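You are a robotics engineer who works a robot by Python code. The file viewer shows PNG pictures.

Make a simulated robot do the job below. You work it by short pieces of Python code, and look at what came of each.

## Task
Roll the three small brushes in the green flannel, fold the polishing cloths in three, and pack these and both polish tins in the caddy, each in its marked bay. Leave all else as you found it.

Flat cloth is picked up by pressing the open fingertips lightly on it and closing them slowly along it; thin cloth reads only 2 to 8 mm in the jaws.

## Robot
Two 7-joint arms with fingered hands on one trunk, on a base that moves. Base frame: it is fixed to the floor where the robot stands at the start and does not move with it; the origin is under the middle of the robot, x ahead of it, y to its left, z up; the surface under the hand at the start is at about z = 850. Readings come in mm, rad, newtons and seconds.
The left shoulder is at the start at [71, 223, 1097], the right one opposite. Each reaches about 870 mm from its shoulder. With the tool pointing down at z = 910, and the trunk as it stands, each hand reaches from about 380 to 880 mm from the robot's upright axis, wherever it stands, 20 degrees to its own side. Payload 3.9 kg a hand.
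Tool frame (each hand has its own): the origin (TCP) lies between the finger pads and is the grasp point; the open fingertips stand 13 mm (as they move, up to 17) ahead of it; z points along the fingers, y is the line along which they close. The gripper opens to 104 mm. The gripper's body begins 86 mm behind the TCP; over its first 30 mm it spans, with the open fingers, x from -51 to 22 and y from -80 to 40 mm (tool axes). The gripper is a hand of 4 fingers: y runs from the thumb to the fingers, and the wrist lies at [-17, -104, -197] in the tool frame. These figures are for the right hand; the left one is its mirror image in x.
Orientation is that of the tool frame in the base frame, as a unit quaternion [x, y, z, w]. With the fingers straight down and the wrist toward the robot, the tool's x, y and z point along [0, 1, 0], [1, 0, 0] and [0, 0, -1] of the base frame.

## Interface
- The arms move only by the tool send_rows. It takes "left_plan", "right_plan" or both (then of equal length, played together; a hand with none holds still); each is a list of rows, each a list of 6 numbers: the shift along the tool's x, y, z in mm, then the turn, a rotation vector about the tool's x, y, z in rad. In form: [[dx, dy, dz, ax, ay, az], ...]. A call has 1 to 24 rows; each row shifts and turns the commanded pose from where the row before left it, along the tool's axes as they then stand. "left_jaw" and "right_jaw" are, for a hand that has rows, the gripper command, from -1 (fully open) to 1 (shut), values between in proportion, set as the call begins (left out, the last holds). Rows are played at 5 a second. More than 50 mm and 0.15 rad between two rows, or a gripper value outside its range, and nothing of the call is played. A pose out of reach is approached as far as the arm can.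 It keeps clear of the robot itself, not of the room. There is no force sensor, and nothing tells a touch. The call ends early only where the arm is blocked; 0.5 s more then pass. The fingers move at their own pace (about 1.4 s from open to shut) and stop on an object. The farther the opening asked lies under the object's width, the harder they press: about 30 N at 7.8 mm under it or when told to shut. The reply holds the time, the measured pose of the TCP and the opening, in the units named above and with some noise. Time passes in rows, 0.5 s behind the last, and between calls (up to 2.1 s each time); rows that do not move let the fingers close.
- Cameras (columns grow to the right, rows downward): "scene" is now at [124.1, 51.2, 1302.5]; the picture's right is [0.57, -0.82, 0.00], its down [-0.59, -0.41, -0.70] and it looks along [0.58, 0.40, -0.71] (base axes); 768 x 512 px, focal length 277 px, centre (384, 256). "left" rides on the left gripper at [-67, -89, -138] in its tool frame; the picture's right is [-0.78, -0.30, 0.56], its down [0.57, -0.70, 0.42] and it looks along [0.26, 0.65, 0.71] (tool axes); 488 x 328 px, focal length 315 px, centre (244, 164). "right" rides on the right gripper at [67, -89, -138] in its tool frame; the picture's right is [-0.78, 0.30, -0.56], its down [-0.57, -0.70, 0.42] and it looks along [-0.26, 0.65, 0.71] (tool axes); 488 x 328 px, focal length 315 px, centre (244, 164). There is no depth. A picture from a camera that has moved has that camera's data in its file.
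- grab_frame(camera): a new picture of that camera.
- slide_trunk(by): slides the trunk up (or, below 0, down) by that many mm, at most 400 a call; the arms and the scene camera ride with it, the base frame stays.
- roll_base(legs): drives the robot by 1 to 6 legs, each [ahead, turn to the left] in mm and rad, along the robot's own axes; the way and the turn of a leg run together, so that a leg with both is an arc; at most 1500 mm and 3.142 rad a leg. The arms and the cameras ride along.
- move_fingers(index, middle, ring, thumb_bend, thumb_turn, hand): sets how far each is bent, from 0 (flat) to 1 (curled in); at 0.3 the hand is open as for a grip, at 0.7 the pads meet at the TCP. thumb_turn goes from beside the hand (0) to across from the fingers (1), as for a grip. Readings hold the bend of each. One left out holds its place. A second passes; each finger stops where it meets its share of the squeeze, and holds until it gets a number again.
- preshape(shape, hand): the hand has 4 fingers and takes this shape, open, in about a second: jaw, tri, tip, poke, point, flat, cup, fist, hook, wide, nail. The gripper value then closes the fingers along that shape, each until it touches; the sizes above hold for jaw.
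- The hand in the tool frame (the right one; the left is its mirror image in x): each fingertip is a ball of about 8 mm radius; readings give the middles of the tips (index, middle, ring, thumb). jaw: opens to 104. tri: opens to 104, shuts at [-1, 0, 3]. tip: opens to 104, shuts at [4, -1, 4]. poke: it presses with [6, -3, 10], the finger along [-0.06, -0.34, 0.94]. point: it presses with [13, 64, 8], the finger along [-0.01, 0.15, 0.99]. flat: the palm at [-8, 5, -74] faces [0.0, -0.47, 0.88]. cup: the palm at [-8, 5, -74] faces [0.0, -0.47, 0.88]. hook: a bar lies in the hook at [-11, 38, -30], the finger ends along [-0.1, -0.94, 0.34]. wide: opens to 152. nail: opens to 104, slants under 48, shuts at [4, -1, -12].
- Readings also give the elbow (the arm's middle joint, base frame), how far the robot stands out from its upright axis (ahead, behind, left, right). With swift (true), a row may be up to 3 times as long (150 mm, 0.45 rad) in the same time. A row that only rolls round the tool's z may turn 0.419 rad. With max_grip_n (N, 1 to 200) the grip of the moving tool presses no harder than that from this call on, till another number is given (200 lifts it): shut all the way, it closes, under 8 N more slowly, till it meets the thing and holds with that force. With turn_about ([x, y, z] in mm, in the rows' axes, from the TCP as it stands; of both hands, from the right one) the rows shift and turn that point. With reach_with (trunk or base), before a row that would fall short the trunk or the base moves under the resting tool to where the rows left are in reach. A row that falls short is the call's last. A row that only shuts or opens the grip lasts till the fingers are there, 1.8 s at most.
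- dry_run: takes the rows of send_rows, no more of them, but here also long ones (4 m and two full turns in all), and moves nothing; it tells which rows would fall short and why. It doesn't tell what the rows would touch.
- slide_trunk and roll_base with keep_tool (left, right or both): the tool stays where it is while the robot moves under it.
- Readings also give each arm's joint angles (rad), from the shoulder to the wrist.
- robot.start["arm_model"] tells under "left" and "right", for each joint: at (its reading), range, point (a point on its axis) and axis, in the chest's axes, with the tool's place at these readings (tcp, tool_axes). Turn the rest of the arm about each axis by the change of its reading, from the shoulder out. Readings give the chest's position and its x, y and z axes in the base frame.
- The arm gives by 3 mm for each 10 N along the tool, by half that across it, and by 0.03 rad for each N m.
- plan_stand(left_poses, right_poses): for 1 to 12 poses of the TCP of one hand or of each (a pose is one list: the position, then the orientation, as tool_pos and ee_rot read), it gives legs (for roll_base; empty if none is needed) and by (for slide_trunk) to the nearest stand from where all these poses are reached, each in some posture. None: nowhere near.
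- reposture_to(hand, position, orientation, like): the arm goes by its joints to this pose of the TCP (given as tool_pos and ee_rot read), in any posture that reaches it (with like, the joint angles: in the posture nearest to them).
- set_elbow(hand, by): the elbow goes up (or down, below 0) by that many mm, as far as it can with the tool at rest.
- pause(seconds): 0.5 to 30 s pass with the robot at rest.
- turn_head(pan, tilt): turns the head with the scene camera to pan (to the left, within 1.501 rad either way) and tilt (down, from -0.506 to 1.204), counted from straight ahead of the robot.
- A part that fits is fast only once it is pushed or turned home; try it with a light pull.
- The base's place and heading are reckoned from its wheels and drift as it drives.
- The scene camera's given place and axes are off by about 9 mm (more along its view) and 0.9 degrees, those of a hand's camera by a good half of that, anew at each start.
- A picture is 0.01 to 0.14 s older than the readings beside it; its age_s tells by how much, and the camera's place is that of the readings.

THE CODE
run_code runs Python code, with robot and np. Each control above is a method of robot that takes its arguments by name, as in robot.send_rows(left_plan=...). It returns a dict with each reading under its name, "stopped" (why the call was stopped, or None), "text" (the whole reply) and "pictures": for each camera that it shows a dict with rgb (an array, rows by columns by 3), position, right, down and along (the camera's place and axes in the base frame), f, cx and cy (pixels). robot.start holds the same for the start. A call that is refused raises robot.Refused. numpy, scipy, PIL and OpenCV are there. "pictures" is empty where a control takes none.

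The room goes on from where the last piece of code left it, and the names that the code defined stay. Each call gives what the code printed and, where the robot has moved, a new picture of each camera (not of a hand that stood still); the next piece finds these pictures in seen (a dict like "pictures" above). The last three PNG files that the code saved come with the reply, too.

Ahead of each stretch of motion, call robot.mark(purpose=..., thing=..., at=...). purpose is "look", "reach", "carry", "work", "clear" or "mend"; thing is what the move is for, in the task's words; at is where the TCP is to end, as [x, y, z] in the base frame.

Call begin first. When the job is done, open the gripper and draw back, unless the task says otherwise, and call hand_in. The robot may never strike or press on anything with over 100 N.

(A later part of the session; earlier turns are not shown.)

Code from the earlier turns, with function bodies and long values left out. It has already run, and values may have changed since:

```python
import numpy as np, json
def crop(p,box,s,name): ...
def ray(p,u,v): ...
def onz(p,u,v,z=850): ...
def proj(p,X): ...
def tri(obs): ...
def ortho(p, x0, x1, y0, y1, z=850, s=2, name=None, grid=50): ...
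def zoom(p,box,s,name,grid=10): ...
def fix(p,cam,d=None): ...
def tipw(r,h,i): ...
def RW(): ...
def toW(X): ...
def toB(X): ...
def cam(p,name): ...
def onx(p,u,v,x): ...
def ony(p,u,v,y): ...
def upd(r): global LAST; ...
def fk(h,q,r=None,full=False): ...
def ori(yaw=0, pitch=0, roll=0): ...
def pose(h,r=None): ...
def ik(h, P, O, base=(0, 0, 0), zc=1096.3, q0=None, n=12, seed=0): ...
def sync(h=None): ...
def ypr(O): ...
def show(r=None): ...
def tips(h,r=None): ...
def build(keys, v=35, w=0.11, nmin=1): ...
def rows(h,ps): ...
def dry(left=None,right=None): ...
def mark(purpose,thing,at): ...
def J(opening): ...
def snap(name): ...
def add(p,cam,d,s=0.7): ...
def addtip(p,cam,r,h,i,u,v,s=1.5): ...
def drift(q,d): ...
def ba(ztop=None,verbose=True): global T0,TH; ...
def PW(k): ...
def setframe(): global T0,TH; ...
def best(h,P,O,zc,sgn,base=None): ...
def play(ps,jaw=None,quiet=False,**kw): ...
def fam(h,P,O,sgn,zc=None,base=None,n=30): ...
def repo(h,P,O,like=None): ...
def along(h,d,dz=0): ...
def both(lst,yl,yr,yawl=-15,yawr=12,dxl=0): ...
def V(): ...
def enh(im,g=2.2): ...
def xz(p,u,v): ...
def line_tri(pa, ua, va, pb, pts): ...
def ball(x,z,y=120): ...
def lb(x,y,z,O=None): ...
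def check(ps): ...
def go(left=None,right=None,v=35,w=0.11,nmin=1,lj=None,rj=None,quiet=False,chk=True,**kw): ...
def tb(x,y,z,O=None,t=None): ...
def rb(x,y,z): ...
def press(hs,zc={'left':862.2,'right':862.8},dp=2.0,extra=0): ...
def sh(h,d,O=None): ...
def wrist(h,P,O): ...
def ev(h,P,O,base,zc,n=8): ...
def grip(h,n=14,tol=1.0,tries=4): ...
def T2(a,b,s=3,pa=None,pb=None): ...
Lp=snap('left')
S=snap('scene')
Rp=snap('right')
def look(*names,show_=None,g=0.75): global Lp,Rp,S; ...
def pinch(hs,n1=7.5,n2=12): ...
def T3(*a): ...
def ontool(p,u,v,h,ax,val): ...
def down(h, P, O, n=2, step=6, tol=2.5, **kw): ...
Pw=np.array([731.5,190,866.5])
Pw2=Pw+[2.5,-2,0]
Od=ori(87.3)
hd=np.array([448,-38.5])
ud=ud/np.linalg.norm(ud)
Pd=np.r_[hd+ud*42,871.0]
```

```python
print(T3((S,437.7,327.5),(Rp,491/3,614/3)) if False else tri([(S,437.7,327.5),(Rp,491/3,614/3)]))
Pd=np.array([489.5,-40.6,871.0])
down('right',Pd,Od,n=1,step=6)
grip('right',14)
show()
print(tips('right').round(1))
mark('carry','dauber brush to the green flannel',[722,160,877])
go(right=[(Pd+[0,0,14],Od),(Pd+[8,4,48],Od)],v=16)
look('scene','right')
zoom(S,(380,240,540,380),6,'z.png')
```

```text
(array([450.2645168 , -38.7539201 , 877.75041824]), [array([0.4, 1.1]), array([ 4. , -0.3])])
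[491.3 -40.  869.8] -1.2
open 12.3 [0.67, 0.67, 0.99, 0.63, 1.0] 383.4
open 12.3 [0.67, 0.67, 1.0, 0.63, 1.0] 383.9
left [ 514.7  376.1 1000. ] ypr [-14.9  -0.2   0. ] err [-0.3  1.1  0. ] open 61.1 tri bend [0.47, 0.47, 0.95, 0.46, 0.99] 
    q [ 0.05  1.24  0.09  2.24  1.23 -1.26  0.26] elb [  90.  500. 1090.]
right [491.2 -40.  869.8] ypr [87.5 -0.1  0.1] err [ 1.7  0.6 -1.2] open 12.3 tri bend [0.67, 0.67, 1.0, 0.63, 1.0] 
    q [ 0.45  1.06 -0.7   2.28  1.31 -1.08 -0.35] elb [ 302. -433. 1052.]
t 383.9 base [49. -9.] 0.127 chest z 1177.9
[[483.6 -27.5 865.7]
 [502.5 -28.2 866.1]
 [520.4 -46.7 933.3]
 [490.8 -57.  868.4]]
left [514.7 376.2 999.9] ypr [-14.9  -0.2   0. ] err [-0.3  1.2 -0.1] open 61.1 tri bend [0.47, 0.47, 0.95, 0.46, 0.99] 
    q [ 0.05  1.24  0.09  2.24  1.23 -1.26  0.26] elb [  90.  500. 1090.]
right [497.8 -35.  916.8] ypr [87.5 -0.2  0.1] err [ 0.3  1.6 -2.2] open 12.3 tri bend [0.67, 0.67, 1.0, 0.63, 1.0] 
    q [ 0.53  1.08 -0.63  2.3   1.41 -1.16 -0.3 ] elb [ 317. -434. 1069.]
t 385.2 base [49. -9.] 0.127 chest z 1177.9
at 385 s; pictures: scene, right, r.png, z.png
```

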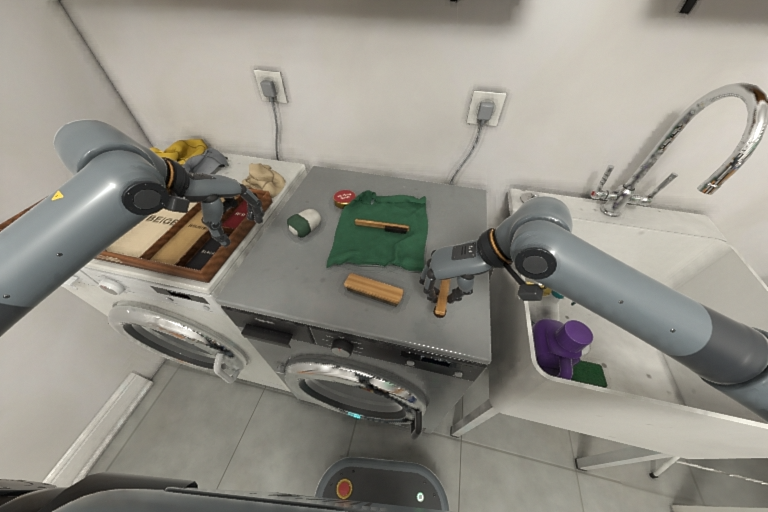

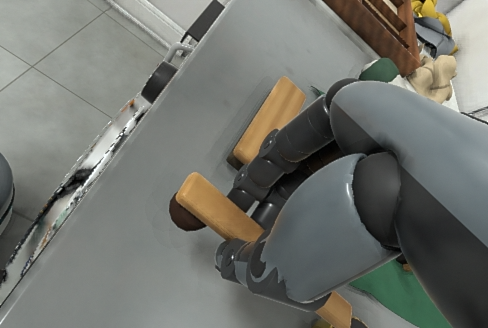

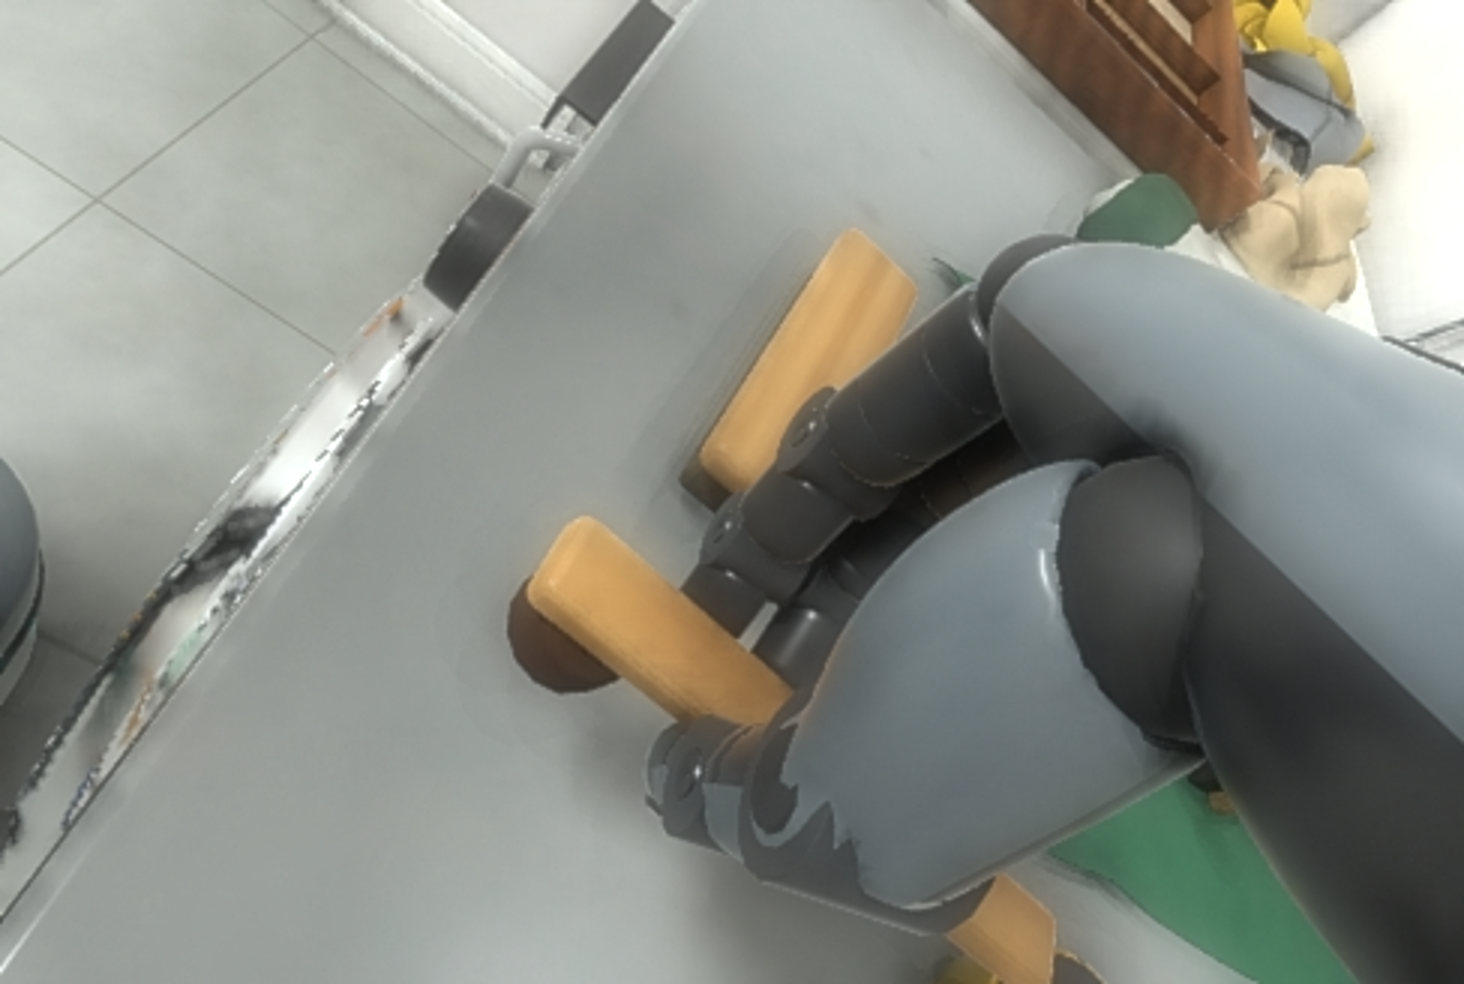

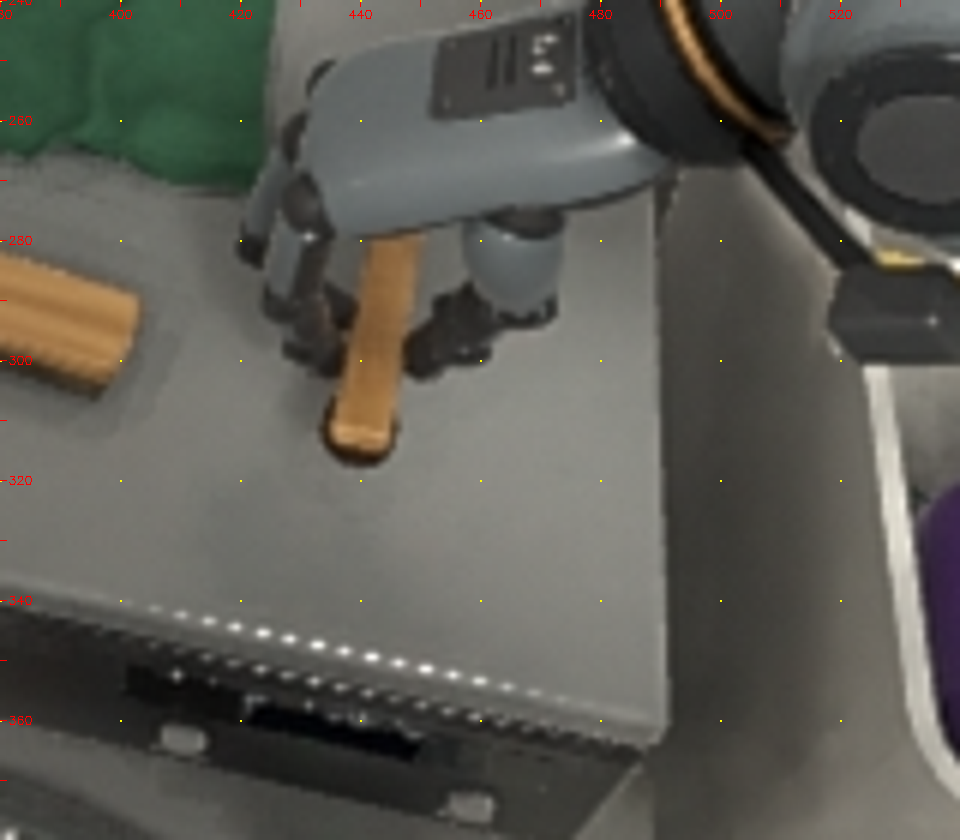

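```python
Opl=ori(2,0,-7)
Ppl=np.array([724.0,162,882.0])
go(right=[([590,50,945],ori(50,0,-2)),([700,145,930],ori(8,0,-6)),(Ppl+[1.5,-1.5,18],Opl)],v=42,w=0.14)
look('scene','right','left')
print(tips('right').round(1))
```

```text
left [ 514.7  376.  1000.2] ypr [-14.9  -0.2   0.2] err [-0.3  1.   0.2] open 61.1 tri bend [0.47, 0.47, 0.95, 0.46, 0.99] 
    q [ 0.05  1.24  0.09  2.24  1.23 -1.26  0.26] elb [  90.  500. 1090.]
right [725.3 161.4 896.3] ypr [ 2.4 -0.1 -7.5] err [-0.2  0.9 -3.7] open 12.3 tri bend [0.67, 0.67, 1.0, 0.63, 1.0] 
    q [ 1.19  0.07 -1.06  0.98  0.43 -1.39  1.15] elb [ 420. -115. 1078.]
t 388.2 base [49. -9.] 0.127 chest z 1177.9
[[737.1 169.5 891.1]
 [738.1 150.8 894. ]
 [721.5 139.8 964. ]
 [708.4 160.2 895. ]]
at 388 s; pictures: scene, right, r.png, l.png
```

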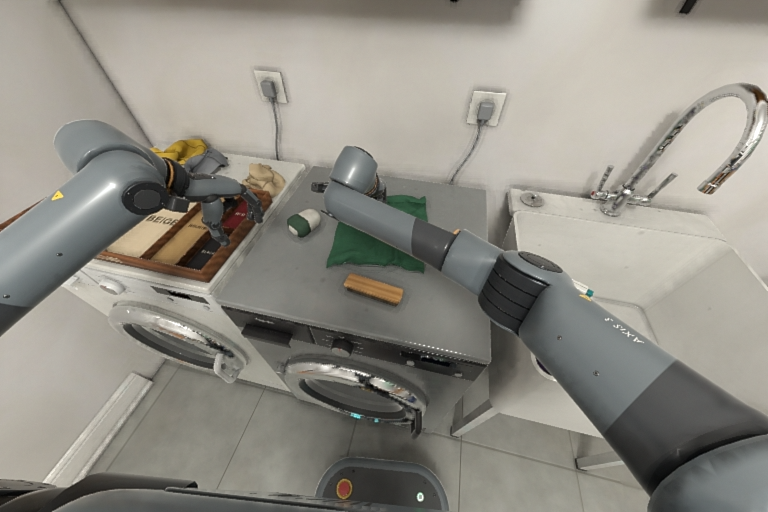

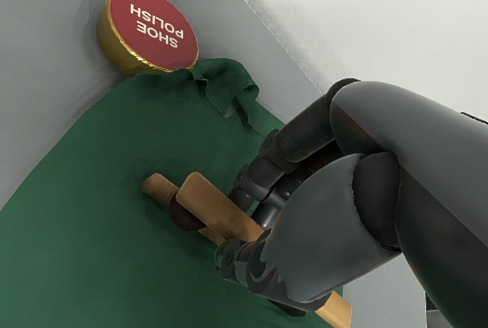

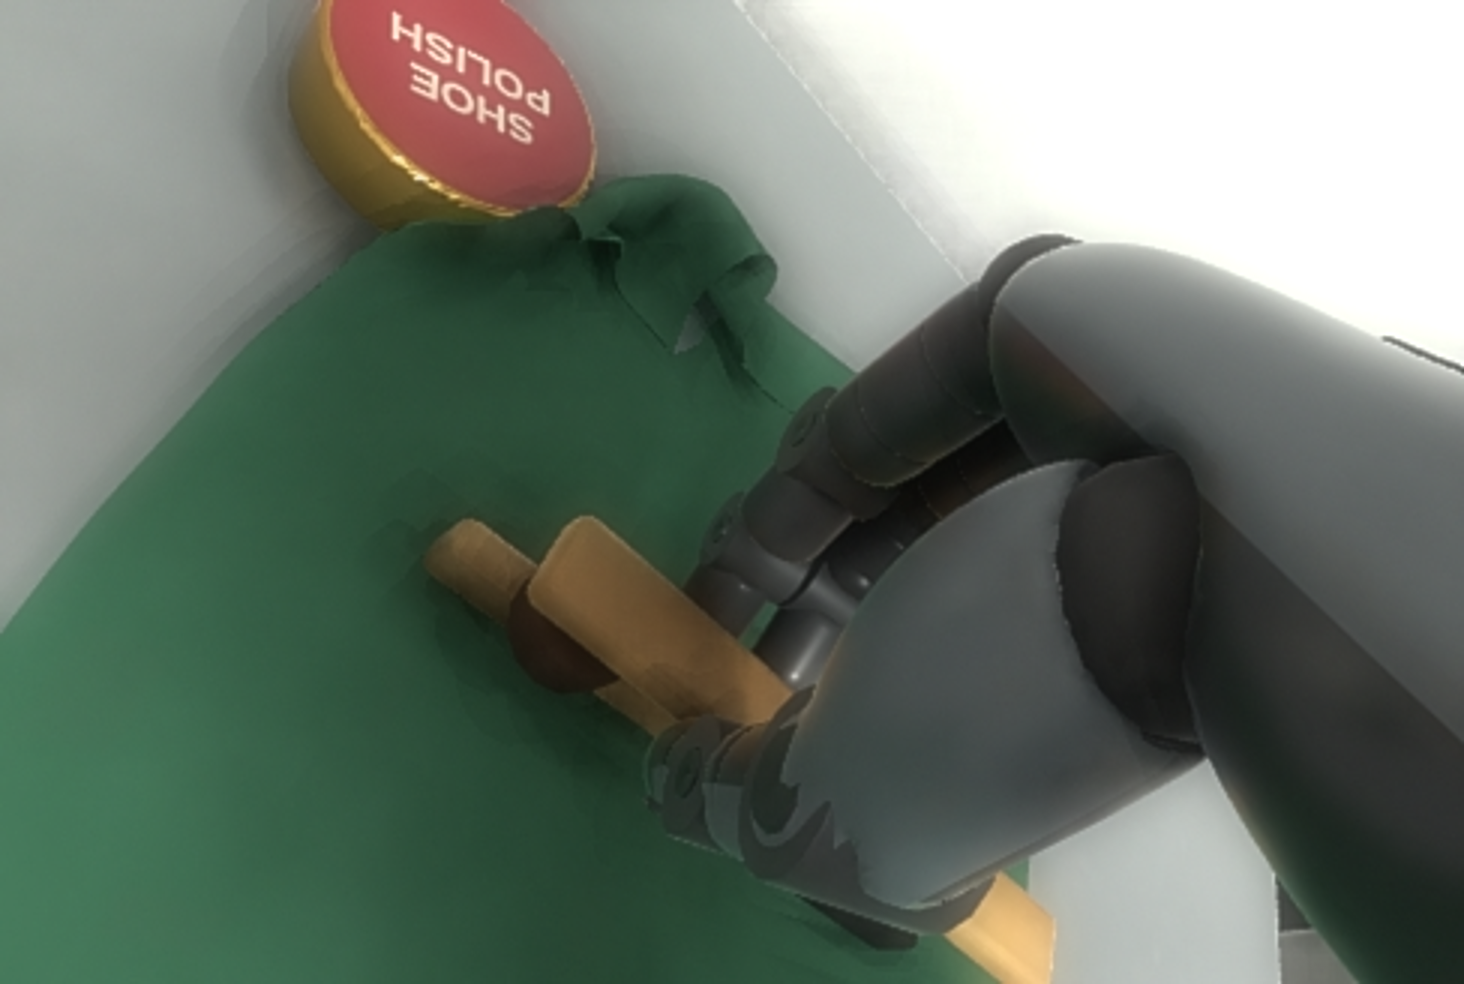

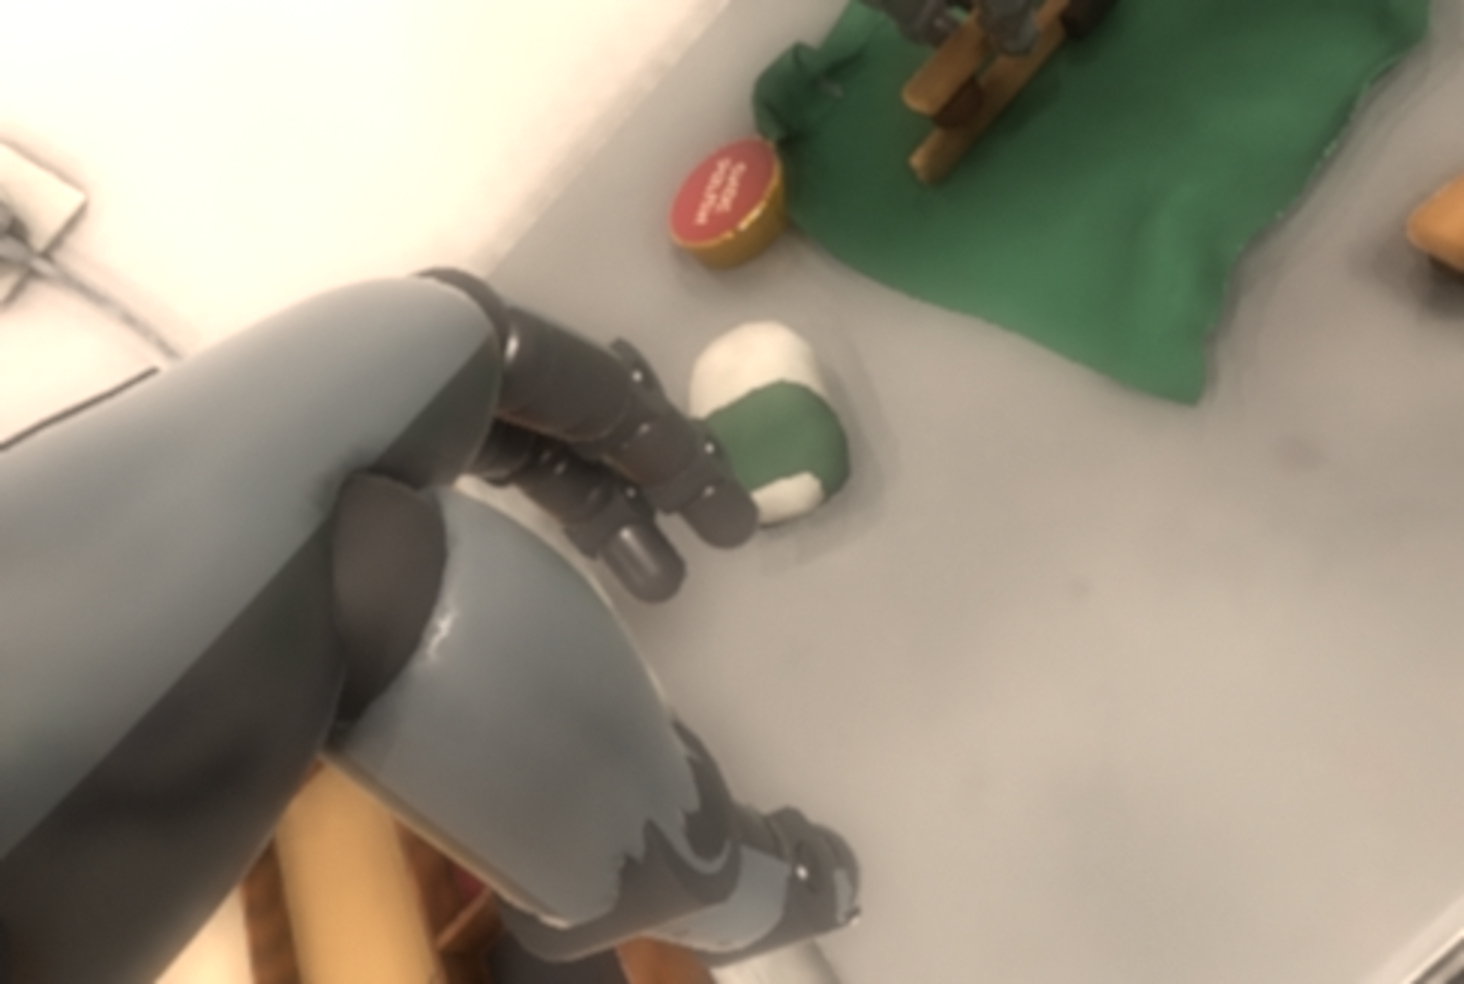

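```python
T2((583,520),(903,92)); T2((535,580),(928,108))
T2((468,522),(910,160))
print('head bottom near-left', [onz(Rp,545/3,686/3,z).round(1) for z in (872,875,878)])
print('tip', [onz(Rp,1052/3,920/3,z).round(1) for z in (890,895,900)],[onz(Rp,1030/3,984/3,z).round(1) for z in (890,895,900)])
print('welt bristle', [onz(Rp,915/3,945/3,z).round(1) for z in (853,863)],[onz(Rp,880/3,947/3,z).round(1) for z in (853,863)])
```

```text
[725.3 203.8 904. ] [[1.4, 2.1], [-0.9, 0.7]]
[715.3 202.8 897. ] [[2.1, 2.8], [-1.2, 0.9]]
[731.8 212.9 871.6] [[0.6, 1.1], [-0.5, 0.3]]
head bottom near-left [array([715.3, 184.6, 872. ]), array([713.8, 185.8, 875. ]), array([712.2, 186.9, 878. ])]
tip [array([737.3,  53.3, 890. ]), array([733.6,  60.4, 895. ]), array([729.8,  67.5, 900. ])] [array([720.3,  58.8, 890. ]), array([717.2,  65.6, 895. ]), array([714.1,  72.5, 900. ])]
welt bristle [array([730.9,  55.8, 853. ]), array([725.4,  66.7, 863. ])] [array([724.6,  67.6, 853. ]), array([719.5,  77.9, 863. ])]
at 388 s; pictures: none, as the robot has not moved
```

```python
Pp=np.array([724.3,160.5,884.6])
down('right',Pp,Opl,n=1,step=6)
print(tips('right').round(1))
mark('clear','dauber brush',[700,-20,980])
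go(right=[(Pp,Opl)],rj=J(34),nmin=3,quiet=True)
go(right=[(Pp+[0,0,22],Opl),(Pp+[-5,-25,55],ori(5,0,-4))],v=24)
look('scene','right','left')
```

```text
[724.1 162.  883.8] -0.6
[[735.8 170.1 878.7]
 [736.8 151.4 881.5]
 [720.  140.2 951.4]
 [707.1 160.8 882.4]]
left [514.5 375.  999.4] ypr [-14.9  -0.2   0. ] err [-0.5  0.  -0.6] open 61.1 tri bend [0.47, 0.47, 0.95, 0.46, 0.99] 
    q [ 0.05  1.24  0.09  2.24  1.23 -1.26  0.26] elb [  92.  502. 1089.]
right [719.8 136.6 938. ] ypr [ 5.1 -0.2 -4.2] err [ 0.5  1.1 -1.6] open 33.2 tri bend [0.57, 0.57, 0.95, 0.57, 1.0] 
    q [ 1.15  0.23 -0.99  1.25  0.47 -1.46  1.11] elb [ 428. -167. 1077.]
t 392.6 base [49. -9.] 0.127 chest z 1177.0
at 393 s; pictures: scene, right, r.png, l.png
```

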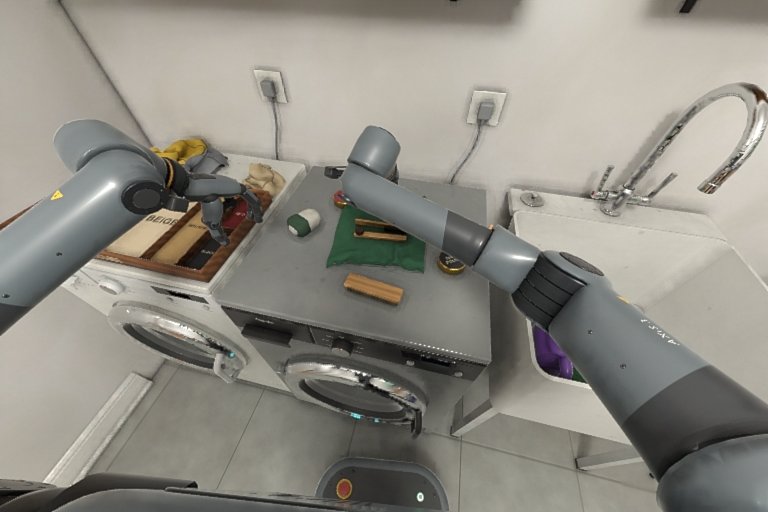

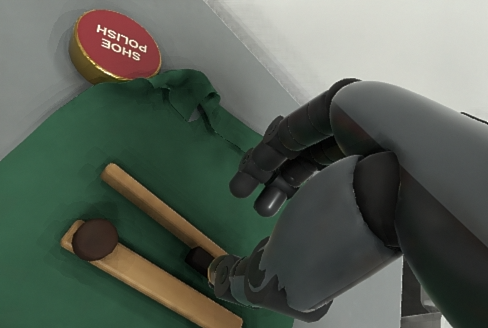

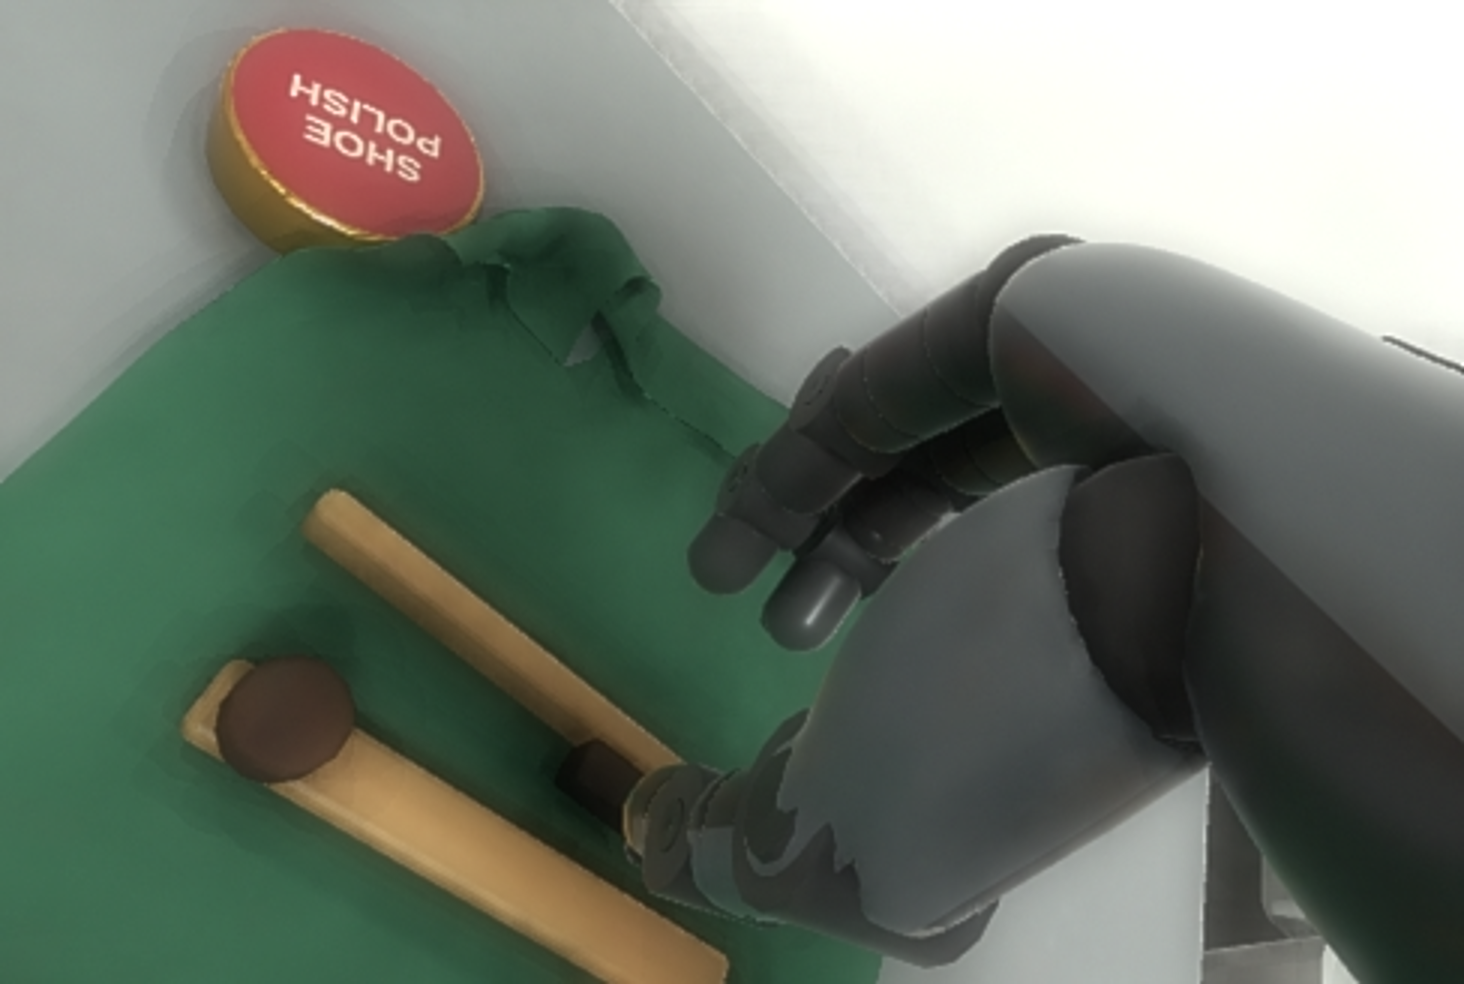

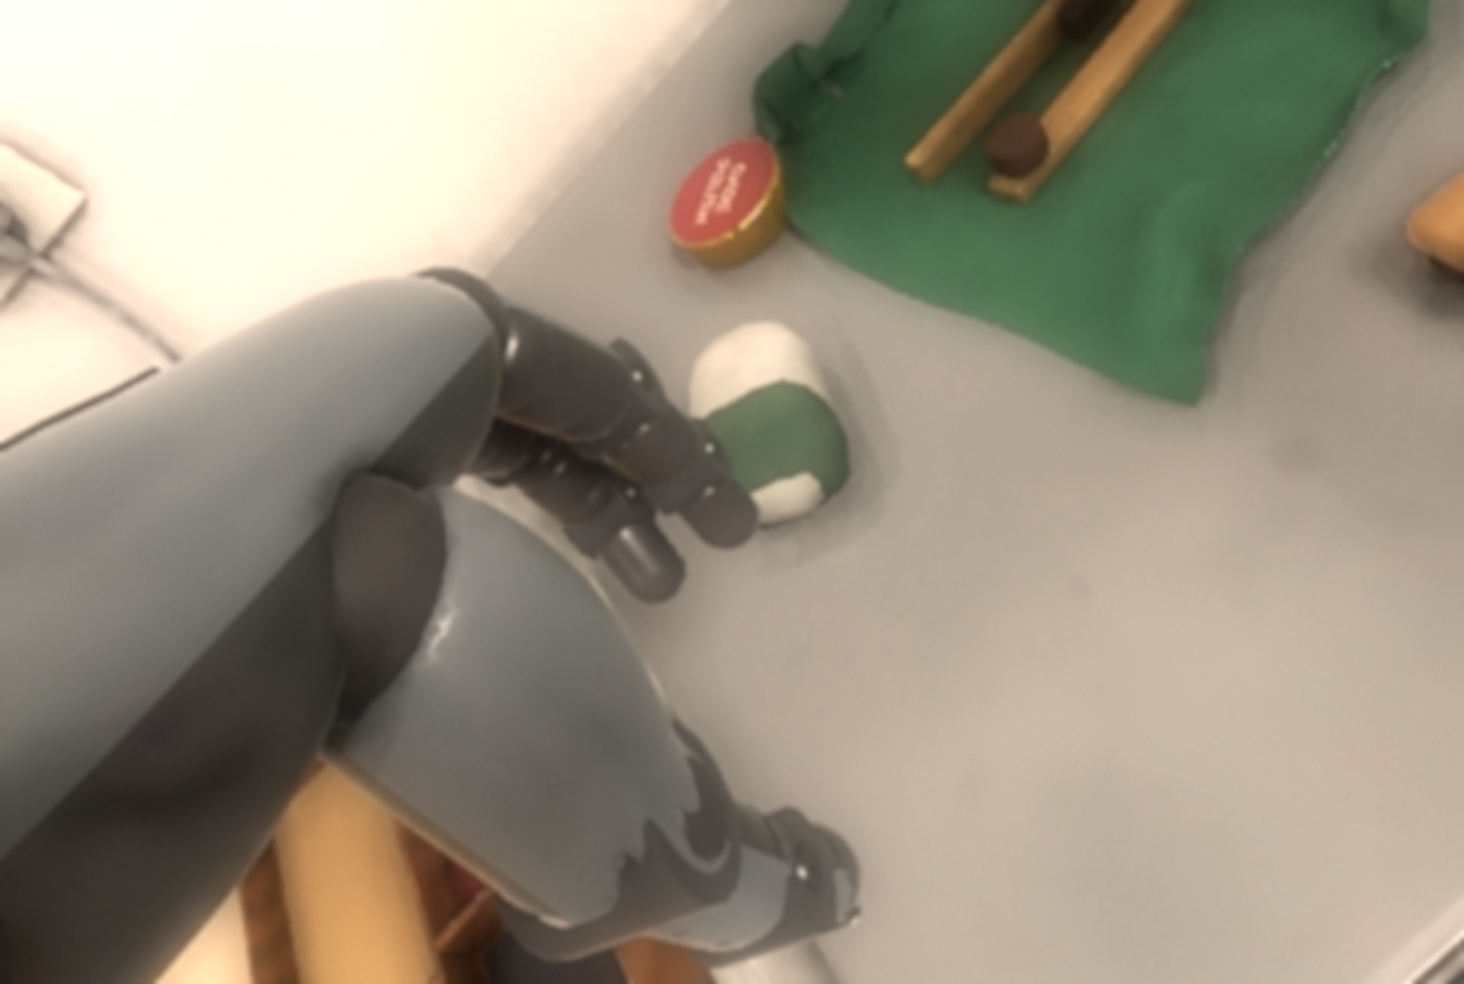

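```python
print('dauber head top',onz(Rp,285/3,718/3,877).round(1)); T2((285,718),(1017,145))
print('dauber tip far corner',onz(Rp,727/3,957/3,860).round(1),'head end corners',onz(Rp,237/3,662/3,860).round(1),onz(Rp,185/3,720/3,860).round(1))
print('welt',onz(Rp,332/3,492/3,867).round(1),onz(Rp,680/3,762/3,867).round(1),'bristle',onz(Rp,565/3,760/3,863).round(1),onz(Rp,560/3,785/3,854).round(1))
Ob=ori(-8.5); Pb=np.array([518,107,878.0])
mark('reach','buffing brush',Pb)
go(right=[([690,20,975],ori(15)),([640,-100,985],ori(25)),([620,-135,985],ori(28))],
   left=[([518,310,985],ori(-14)),([520,170,945],ori(-10)),(Pb+[0,0,36],Ob)],lj=J(62),rj=J(44),v=42)
look('scene','left')
ortho(S,400,920,-170,330,z=864,s=2.4,name='o.png')
```

```text
dauber head top [689.8 189.7 877. ]
[691.4 188.3 870.1] [[0.6, 1.7], [-0.9, 0.4]]
dauber tip far corner [710.   67.1 860. ] head end corners [698.6 202.9 860. ] [684.1 202.8 860. ]
welt [737.9 212.7 867. ] [740.  105.5 867. ] bristle [723.5 131.5 863. ] [721.7 126.2 854. ]
left [517.2 106.  913.4] ypr [-8.8 -0.1  0.3] err [-0.8 -1.  -0.6] open 63.7 tri bend [0.46, 0.46, 0.95, 0.45, 0.99] 
    q [ 0.55  0.78 -0.88  2.32  0.4  -1.5   1.  ] elb [ 231.  412. 1004.]
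right [ 620.1 -133.4  983.8] ypr [28.2 -0.   0. ] err [ 0.1  1.6 -1.2] open 41.9 tri bend [0.53, 0.53, 0.95, 0.55, 1.0] 
    q [ 0.46  1.07 -0.4   2.22  0.93 -1.34  0.56] elb [ 308. -437. 1064.]
t 395.0 base [49. -9.] 0.127 chest z 1177.4
at 395 s; pictures: scene, right, left, l.png, o.png
```

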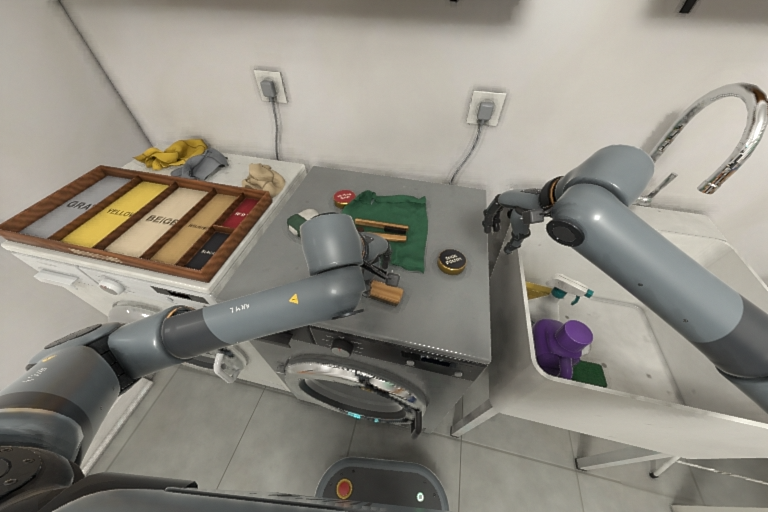

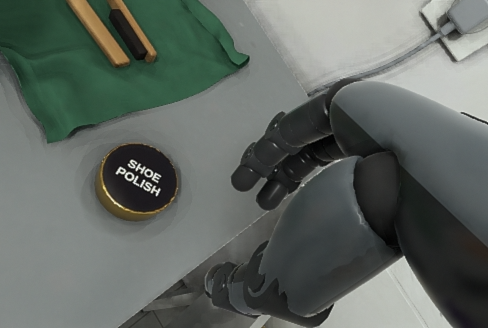

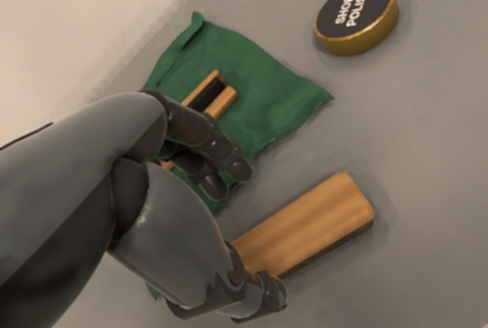

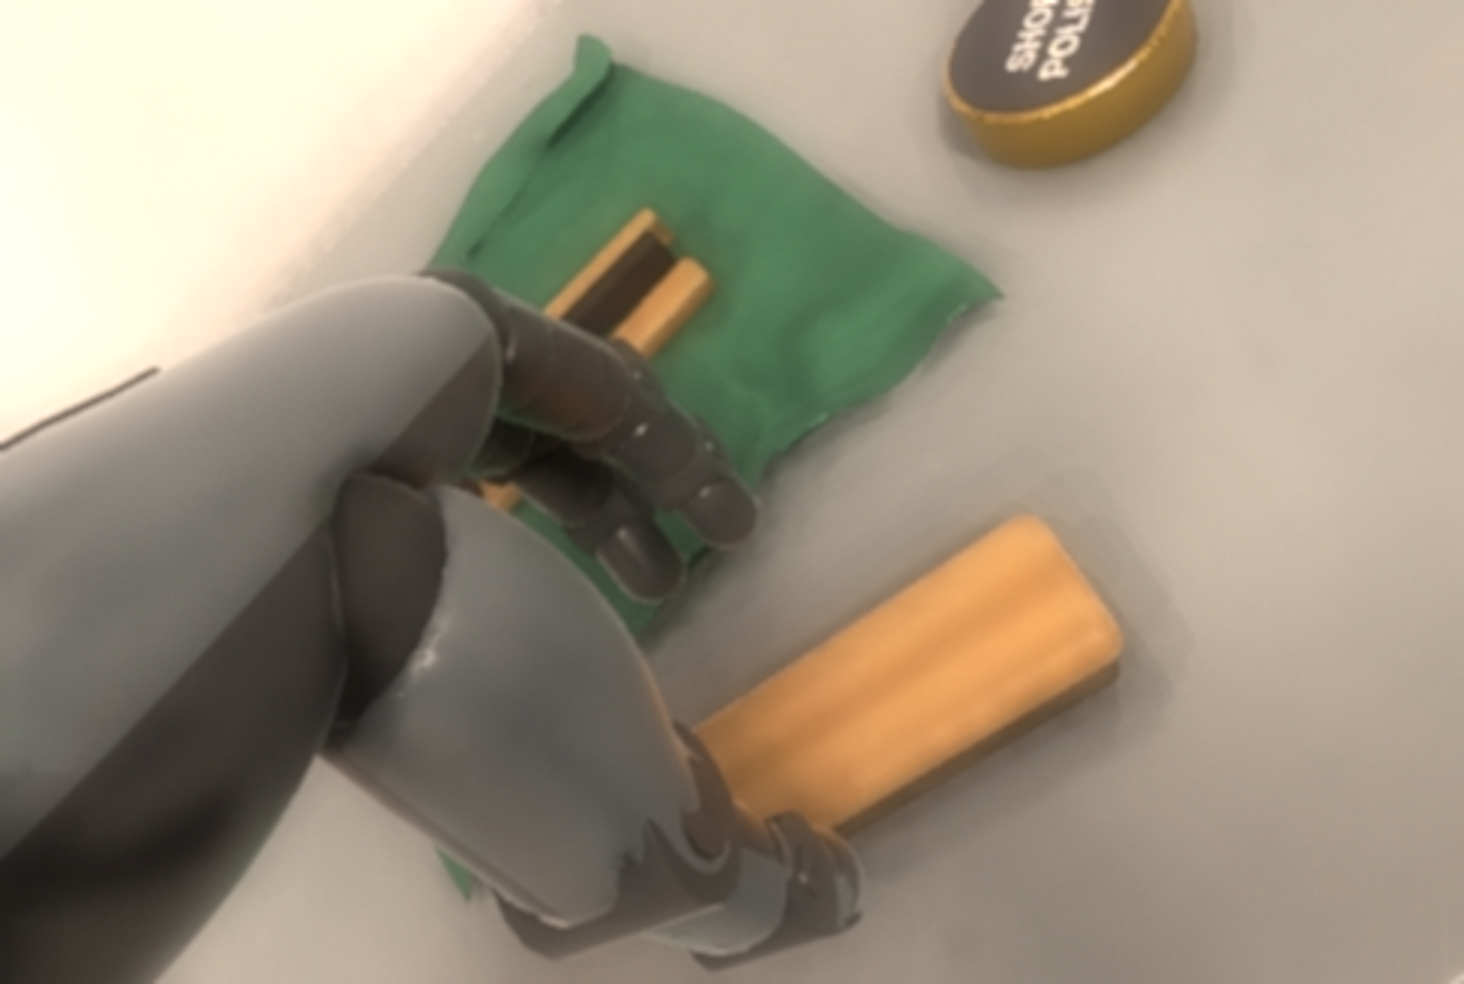

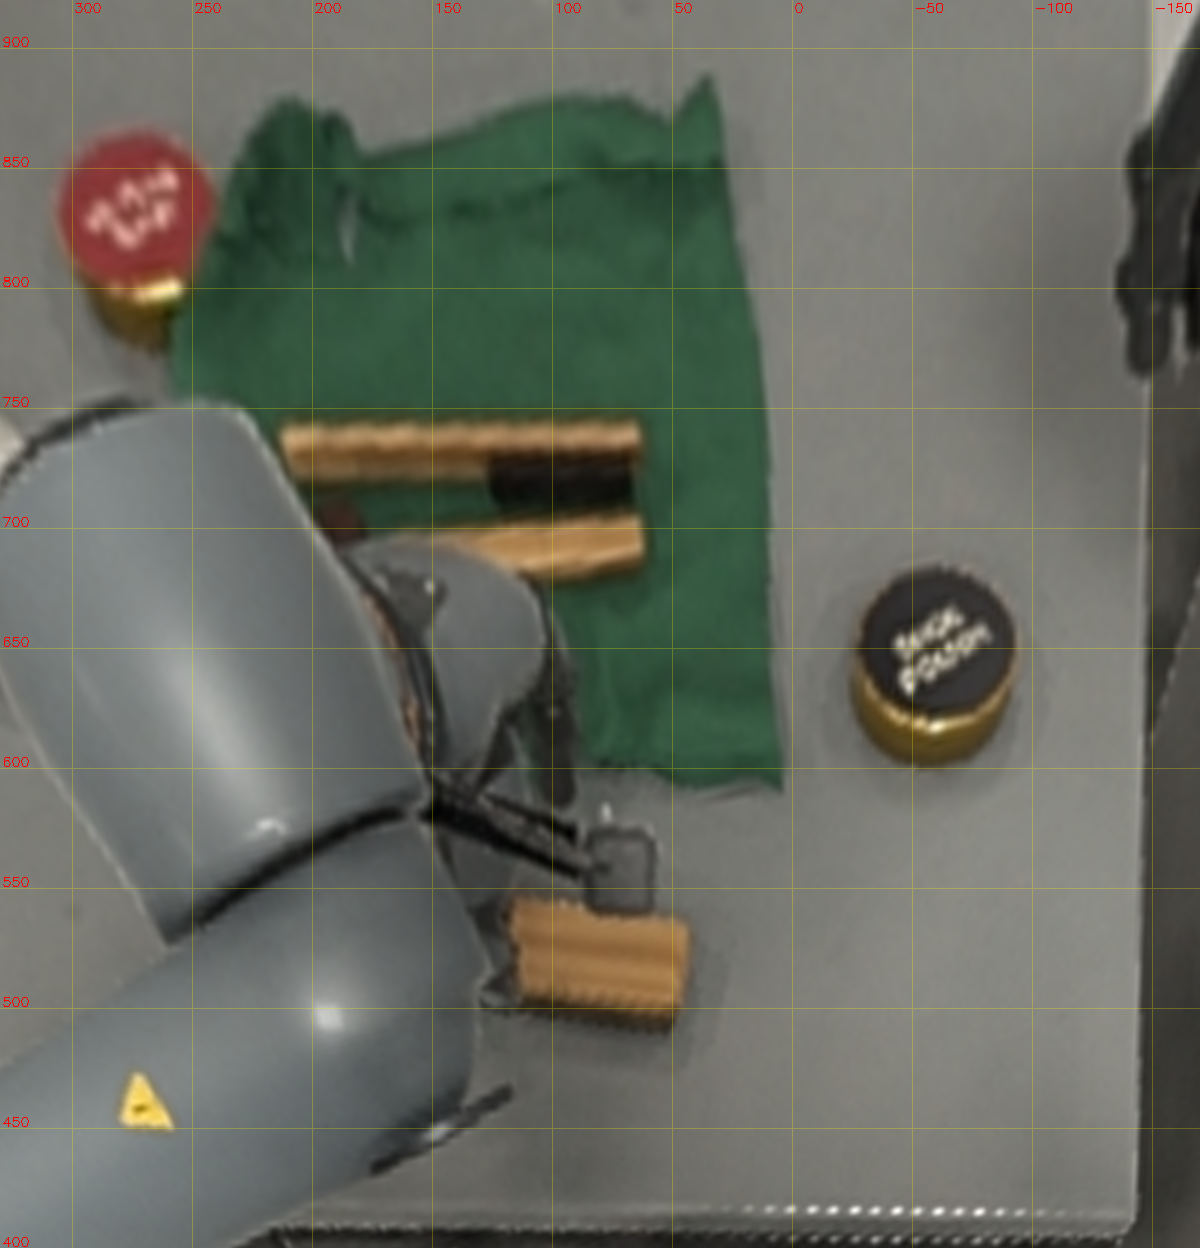

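```python
for (u,v) in ((1020,516),(700,725),(1120,655),(840,825)):
    print(onz(Lp,u/3,v/3,876).round(1))
Pb=np.array([518.5,108,878.3])
down('left',Pb,Ob,n=1,step=7)
grip('left',12)
print(tips('left').round(1)); show()
```

```text
[527.   43.9 876. ]
[540.9 132.9 876. ]
[489.9  48.7 876. ]
[499.1 114.5 876. ]
[519.2 108.3 878.1] -0.2
open 28.8 [0.61, 0.61, 0.98, 0.59, 1.0] 398.8
open 28.0 [0.6, 0.61, 1.0, 0.59, 1.0] 399.2
[[537.6  96.  874.3]
 [540.5 116.4 873.7]
 [517.  138.8 938.6]
 [493.7 112.  874.7]]
left [519.3 108.3 877.9] ypr [-8.4  0.   0.2] err [ 0.8  0.3 -0.4] open 28.0 tri bend [0.6, 0.61, 1.0, 0.59, 1.0] 
    q [ 0.49  0.78 -0.94  2.26  0.32 -1.42  1.  ] elb [218. 415. 992.]
right [ 620.6 -133.5  983.9] ypr [28.2 -0.1 -0. ] err [ 0.6  1.5 -1.1] open 41.9 tri bend [0.53, 0.53, 0.95, 0.55, 1.0] 
    q [ 0.47  1.07 -0.4   2.22  0.93 -1.34  0.56] elb [ 306. -437. 1062.]
t 399.2 base [49. -9.] 0.127 chest z 1177.4
at 399 s; pictures: scene, left
```

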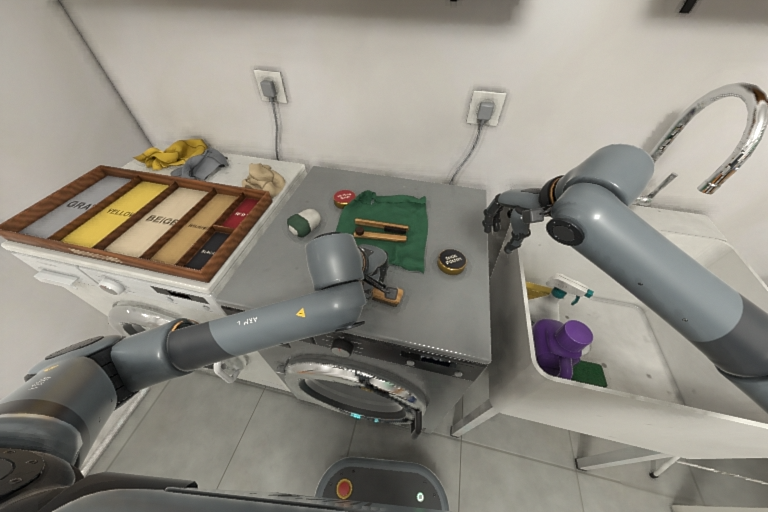

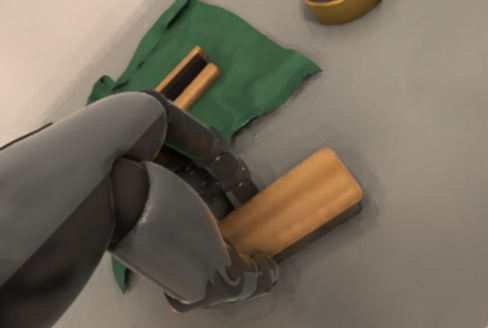

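```python
Ob2=ori(2.5)
mark('carry','buffing brush to the green flannel',[693.5,134,880])
go(left=[(Pb+[3,0,22],Ob),([590,122,915],ori(-3)),([655,133,900],Ob2),([664,134,883],Ob2)],v=30)
look('left','right')
```

```text
left [664.5 134.2 881.2] ypr [ 2.6 -0.2 -0.1] err [ 0.5  0.2 -1.8] open 26.3 tri bend [0.6, 0.61, 1.0, 0.57, 1.0] 
    q [ 0.75  0.59 -0.88  1.74  0.43 -1.35  0.98] elb [ 293.  367. 1012.]
right [ 620.6 -133.4  983.9] ypr [28.2 -0.1 -0. ] err [ 0.6  1.6 -1.1] open 41.9 tri bend [0.53, 0.53, 0.95, 0.55, 1.0] 
    q [ 0.46  1.07 -0.4   2.22  0.92 -1.34  0.56] elb [ 306. -437. 1062.]
t 401.3 base [49. -9.] 0.127 chest z 1177.6
at 401 s; pictures: scene, left, l.png, r.png
```

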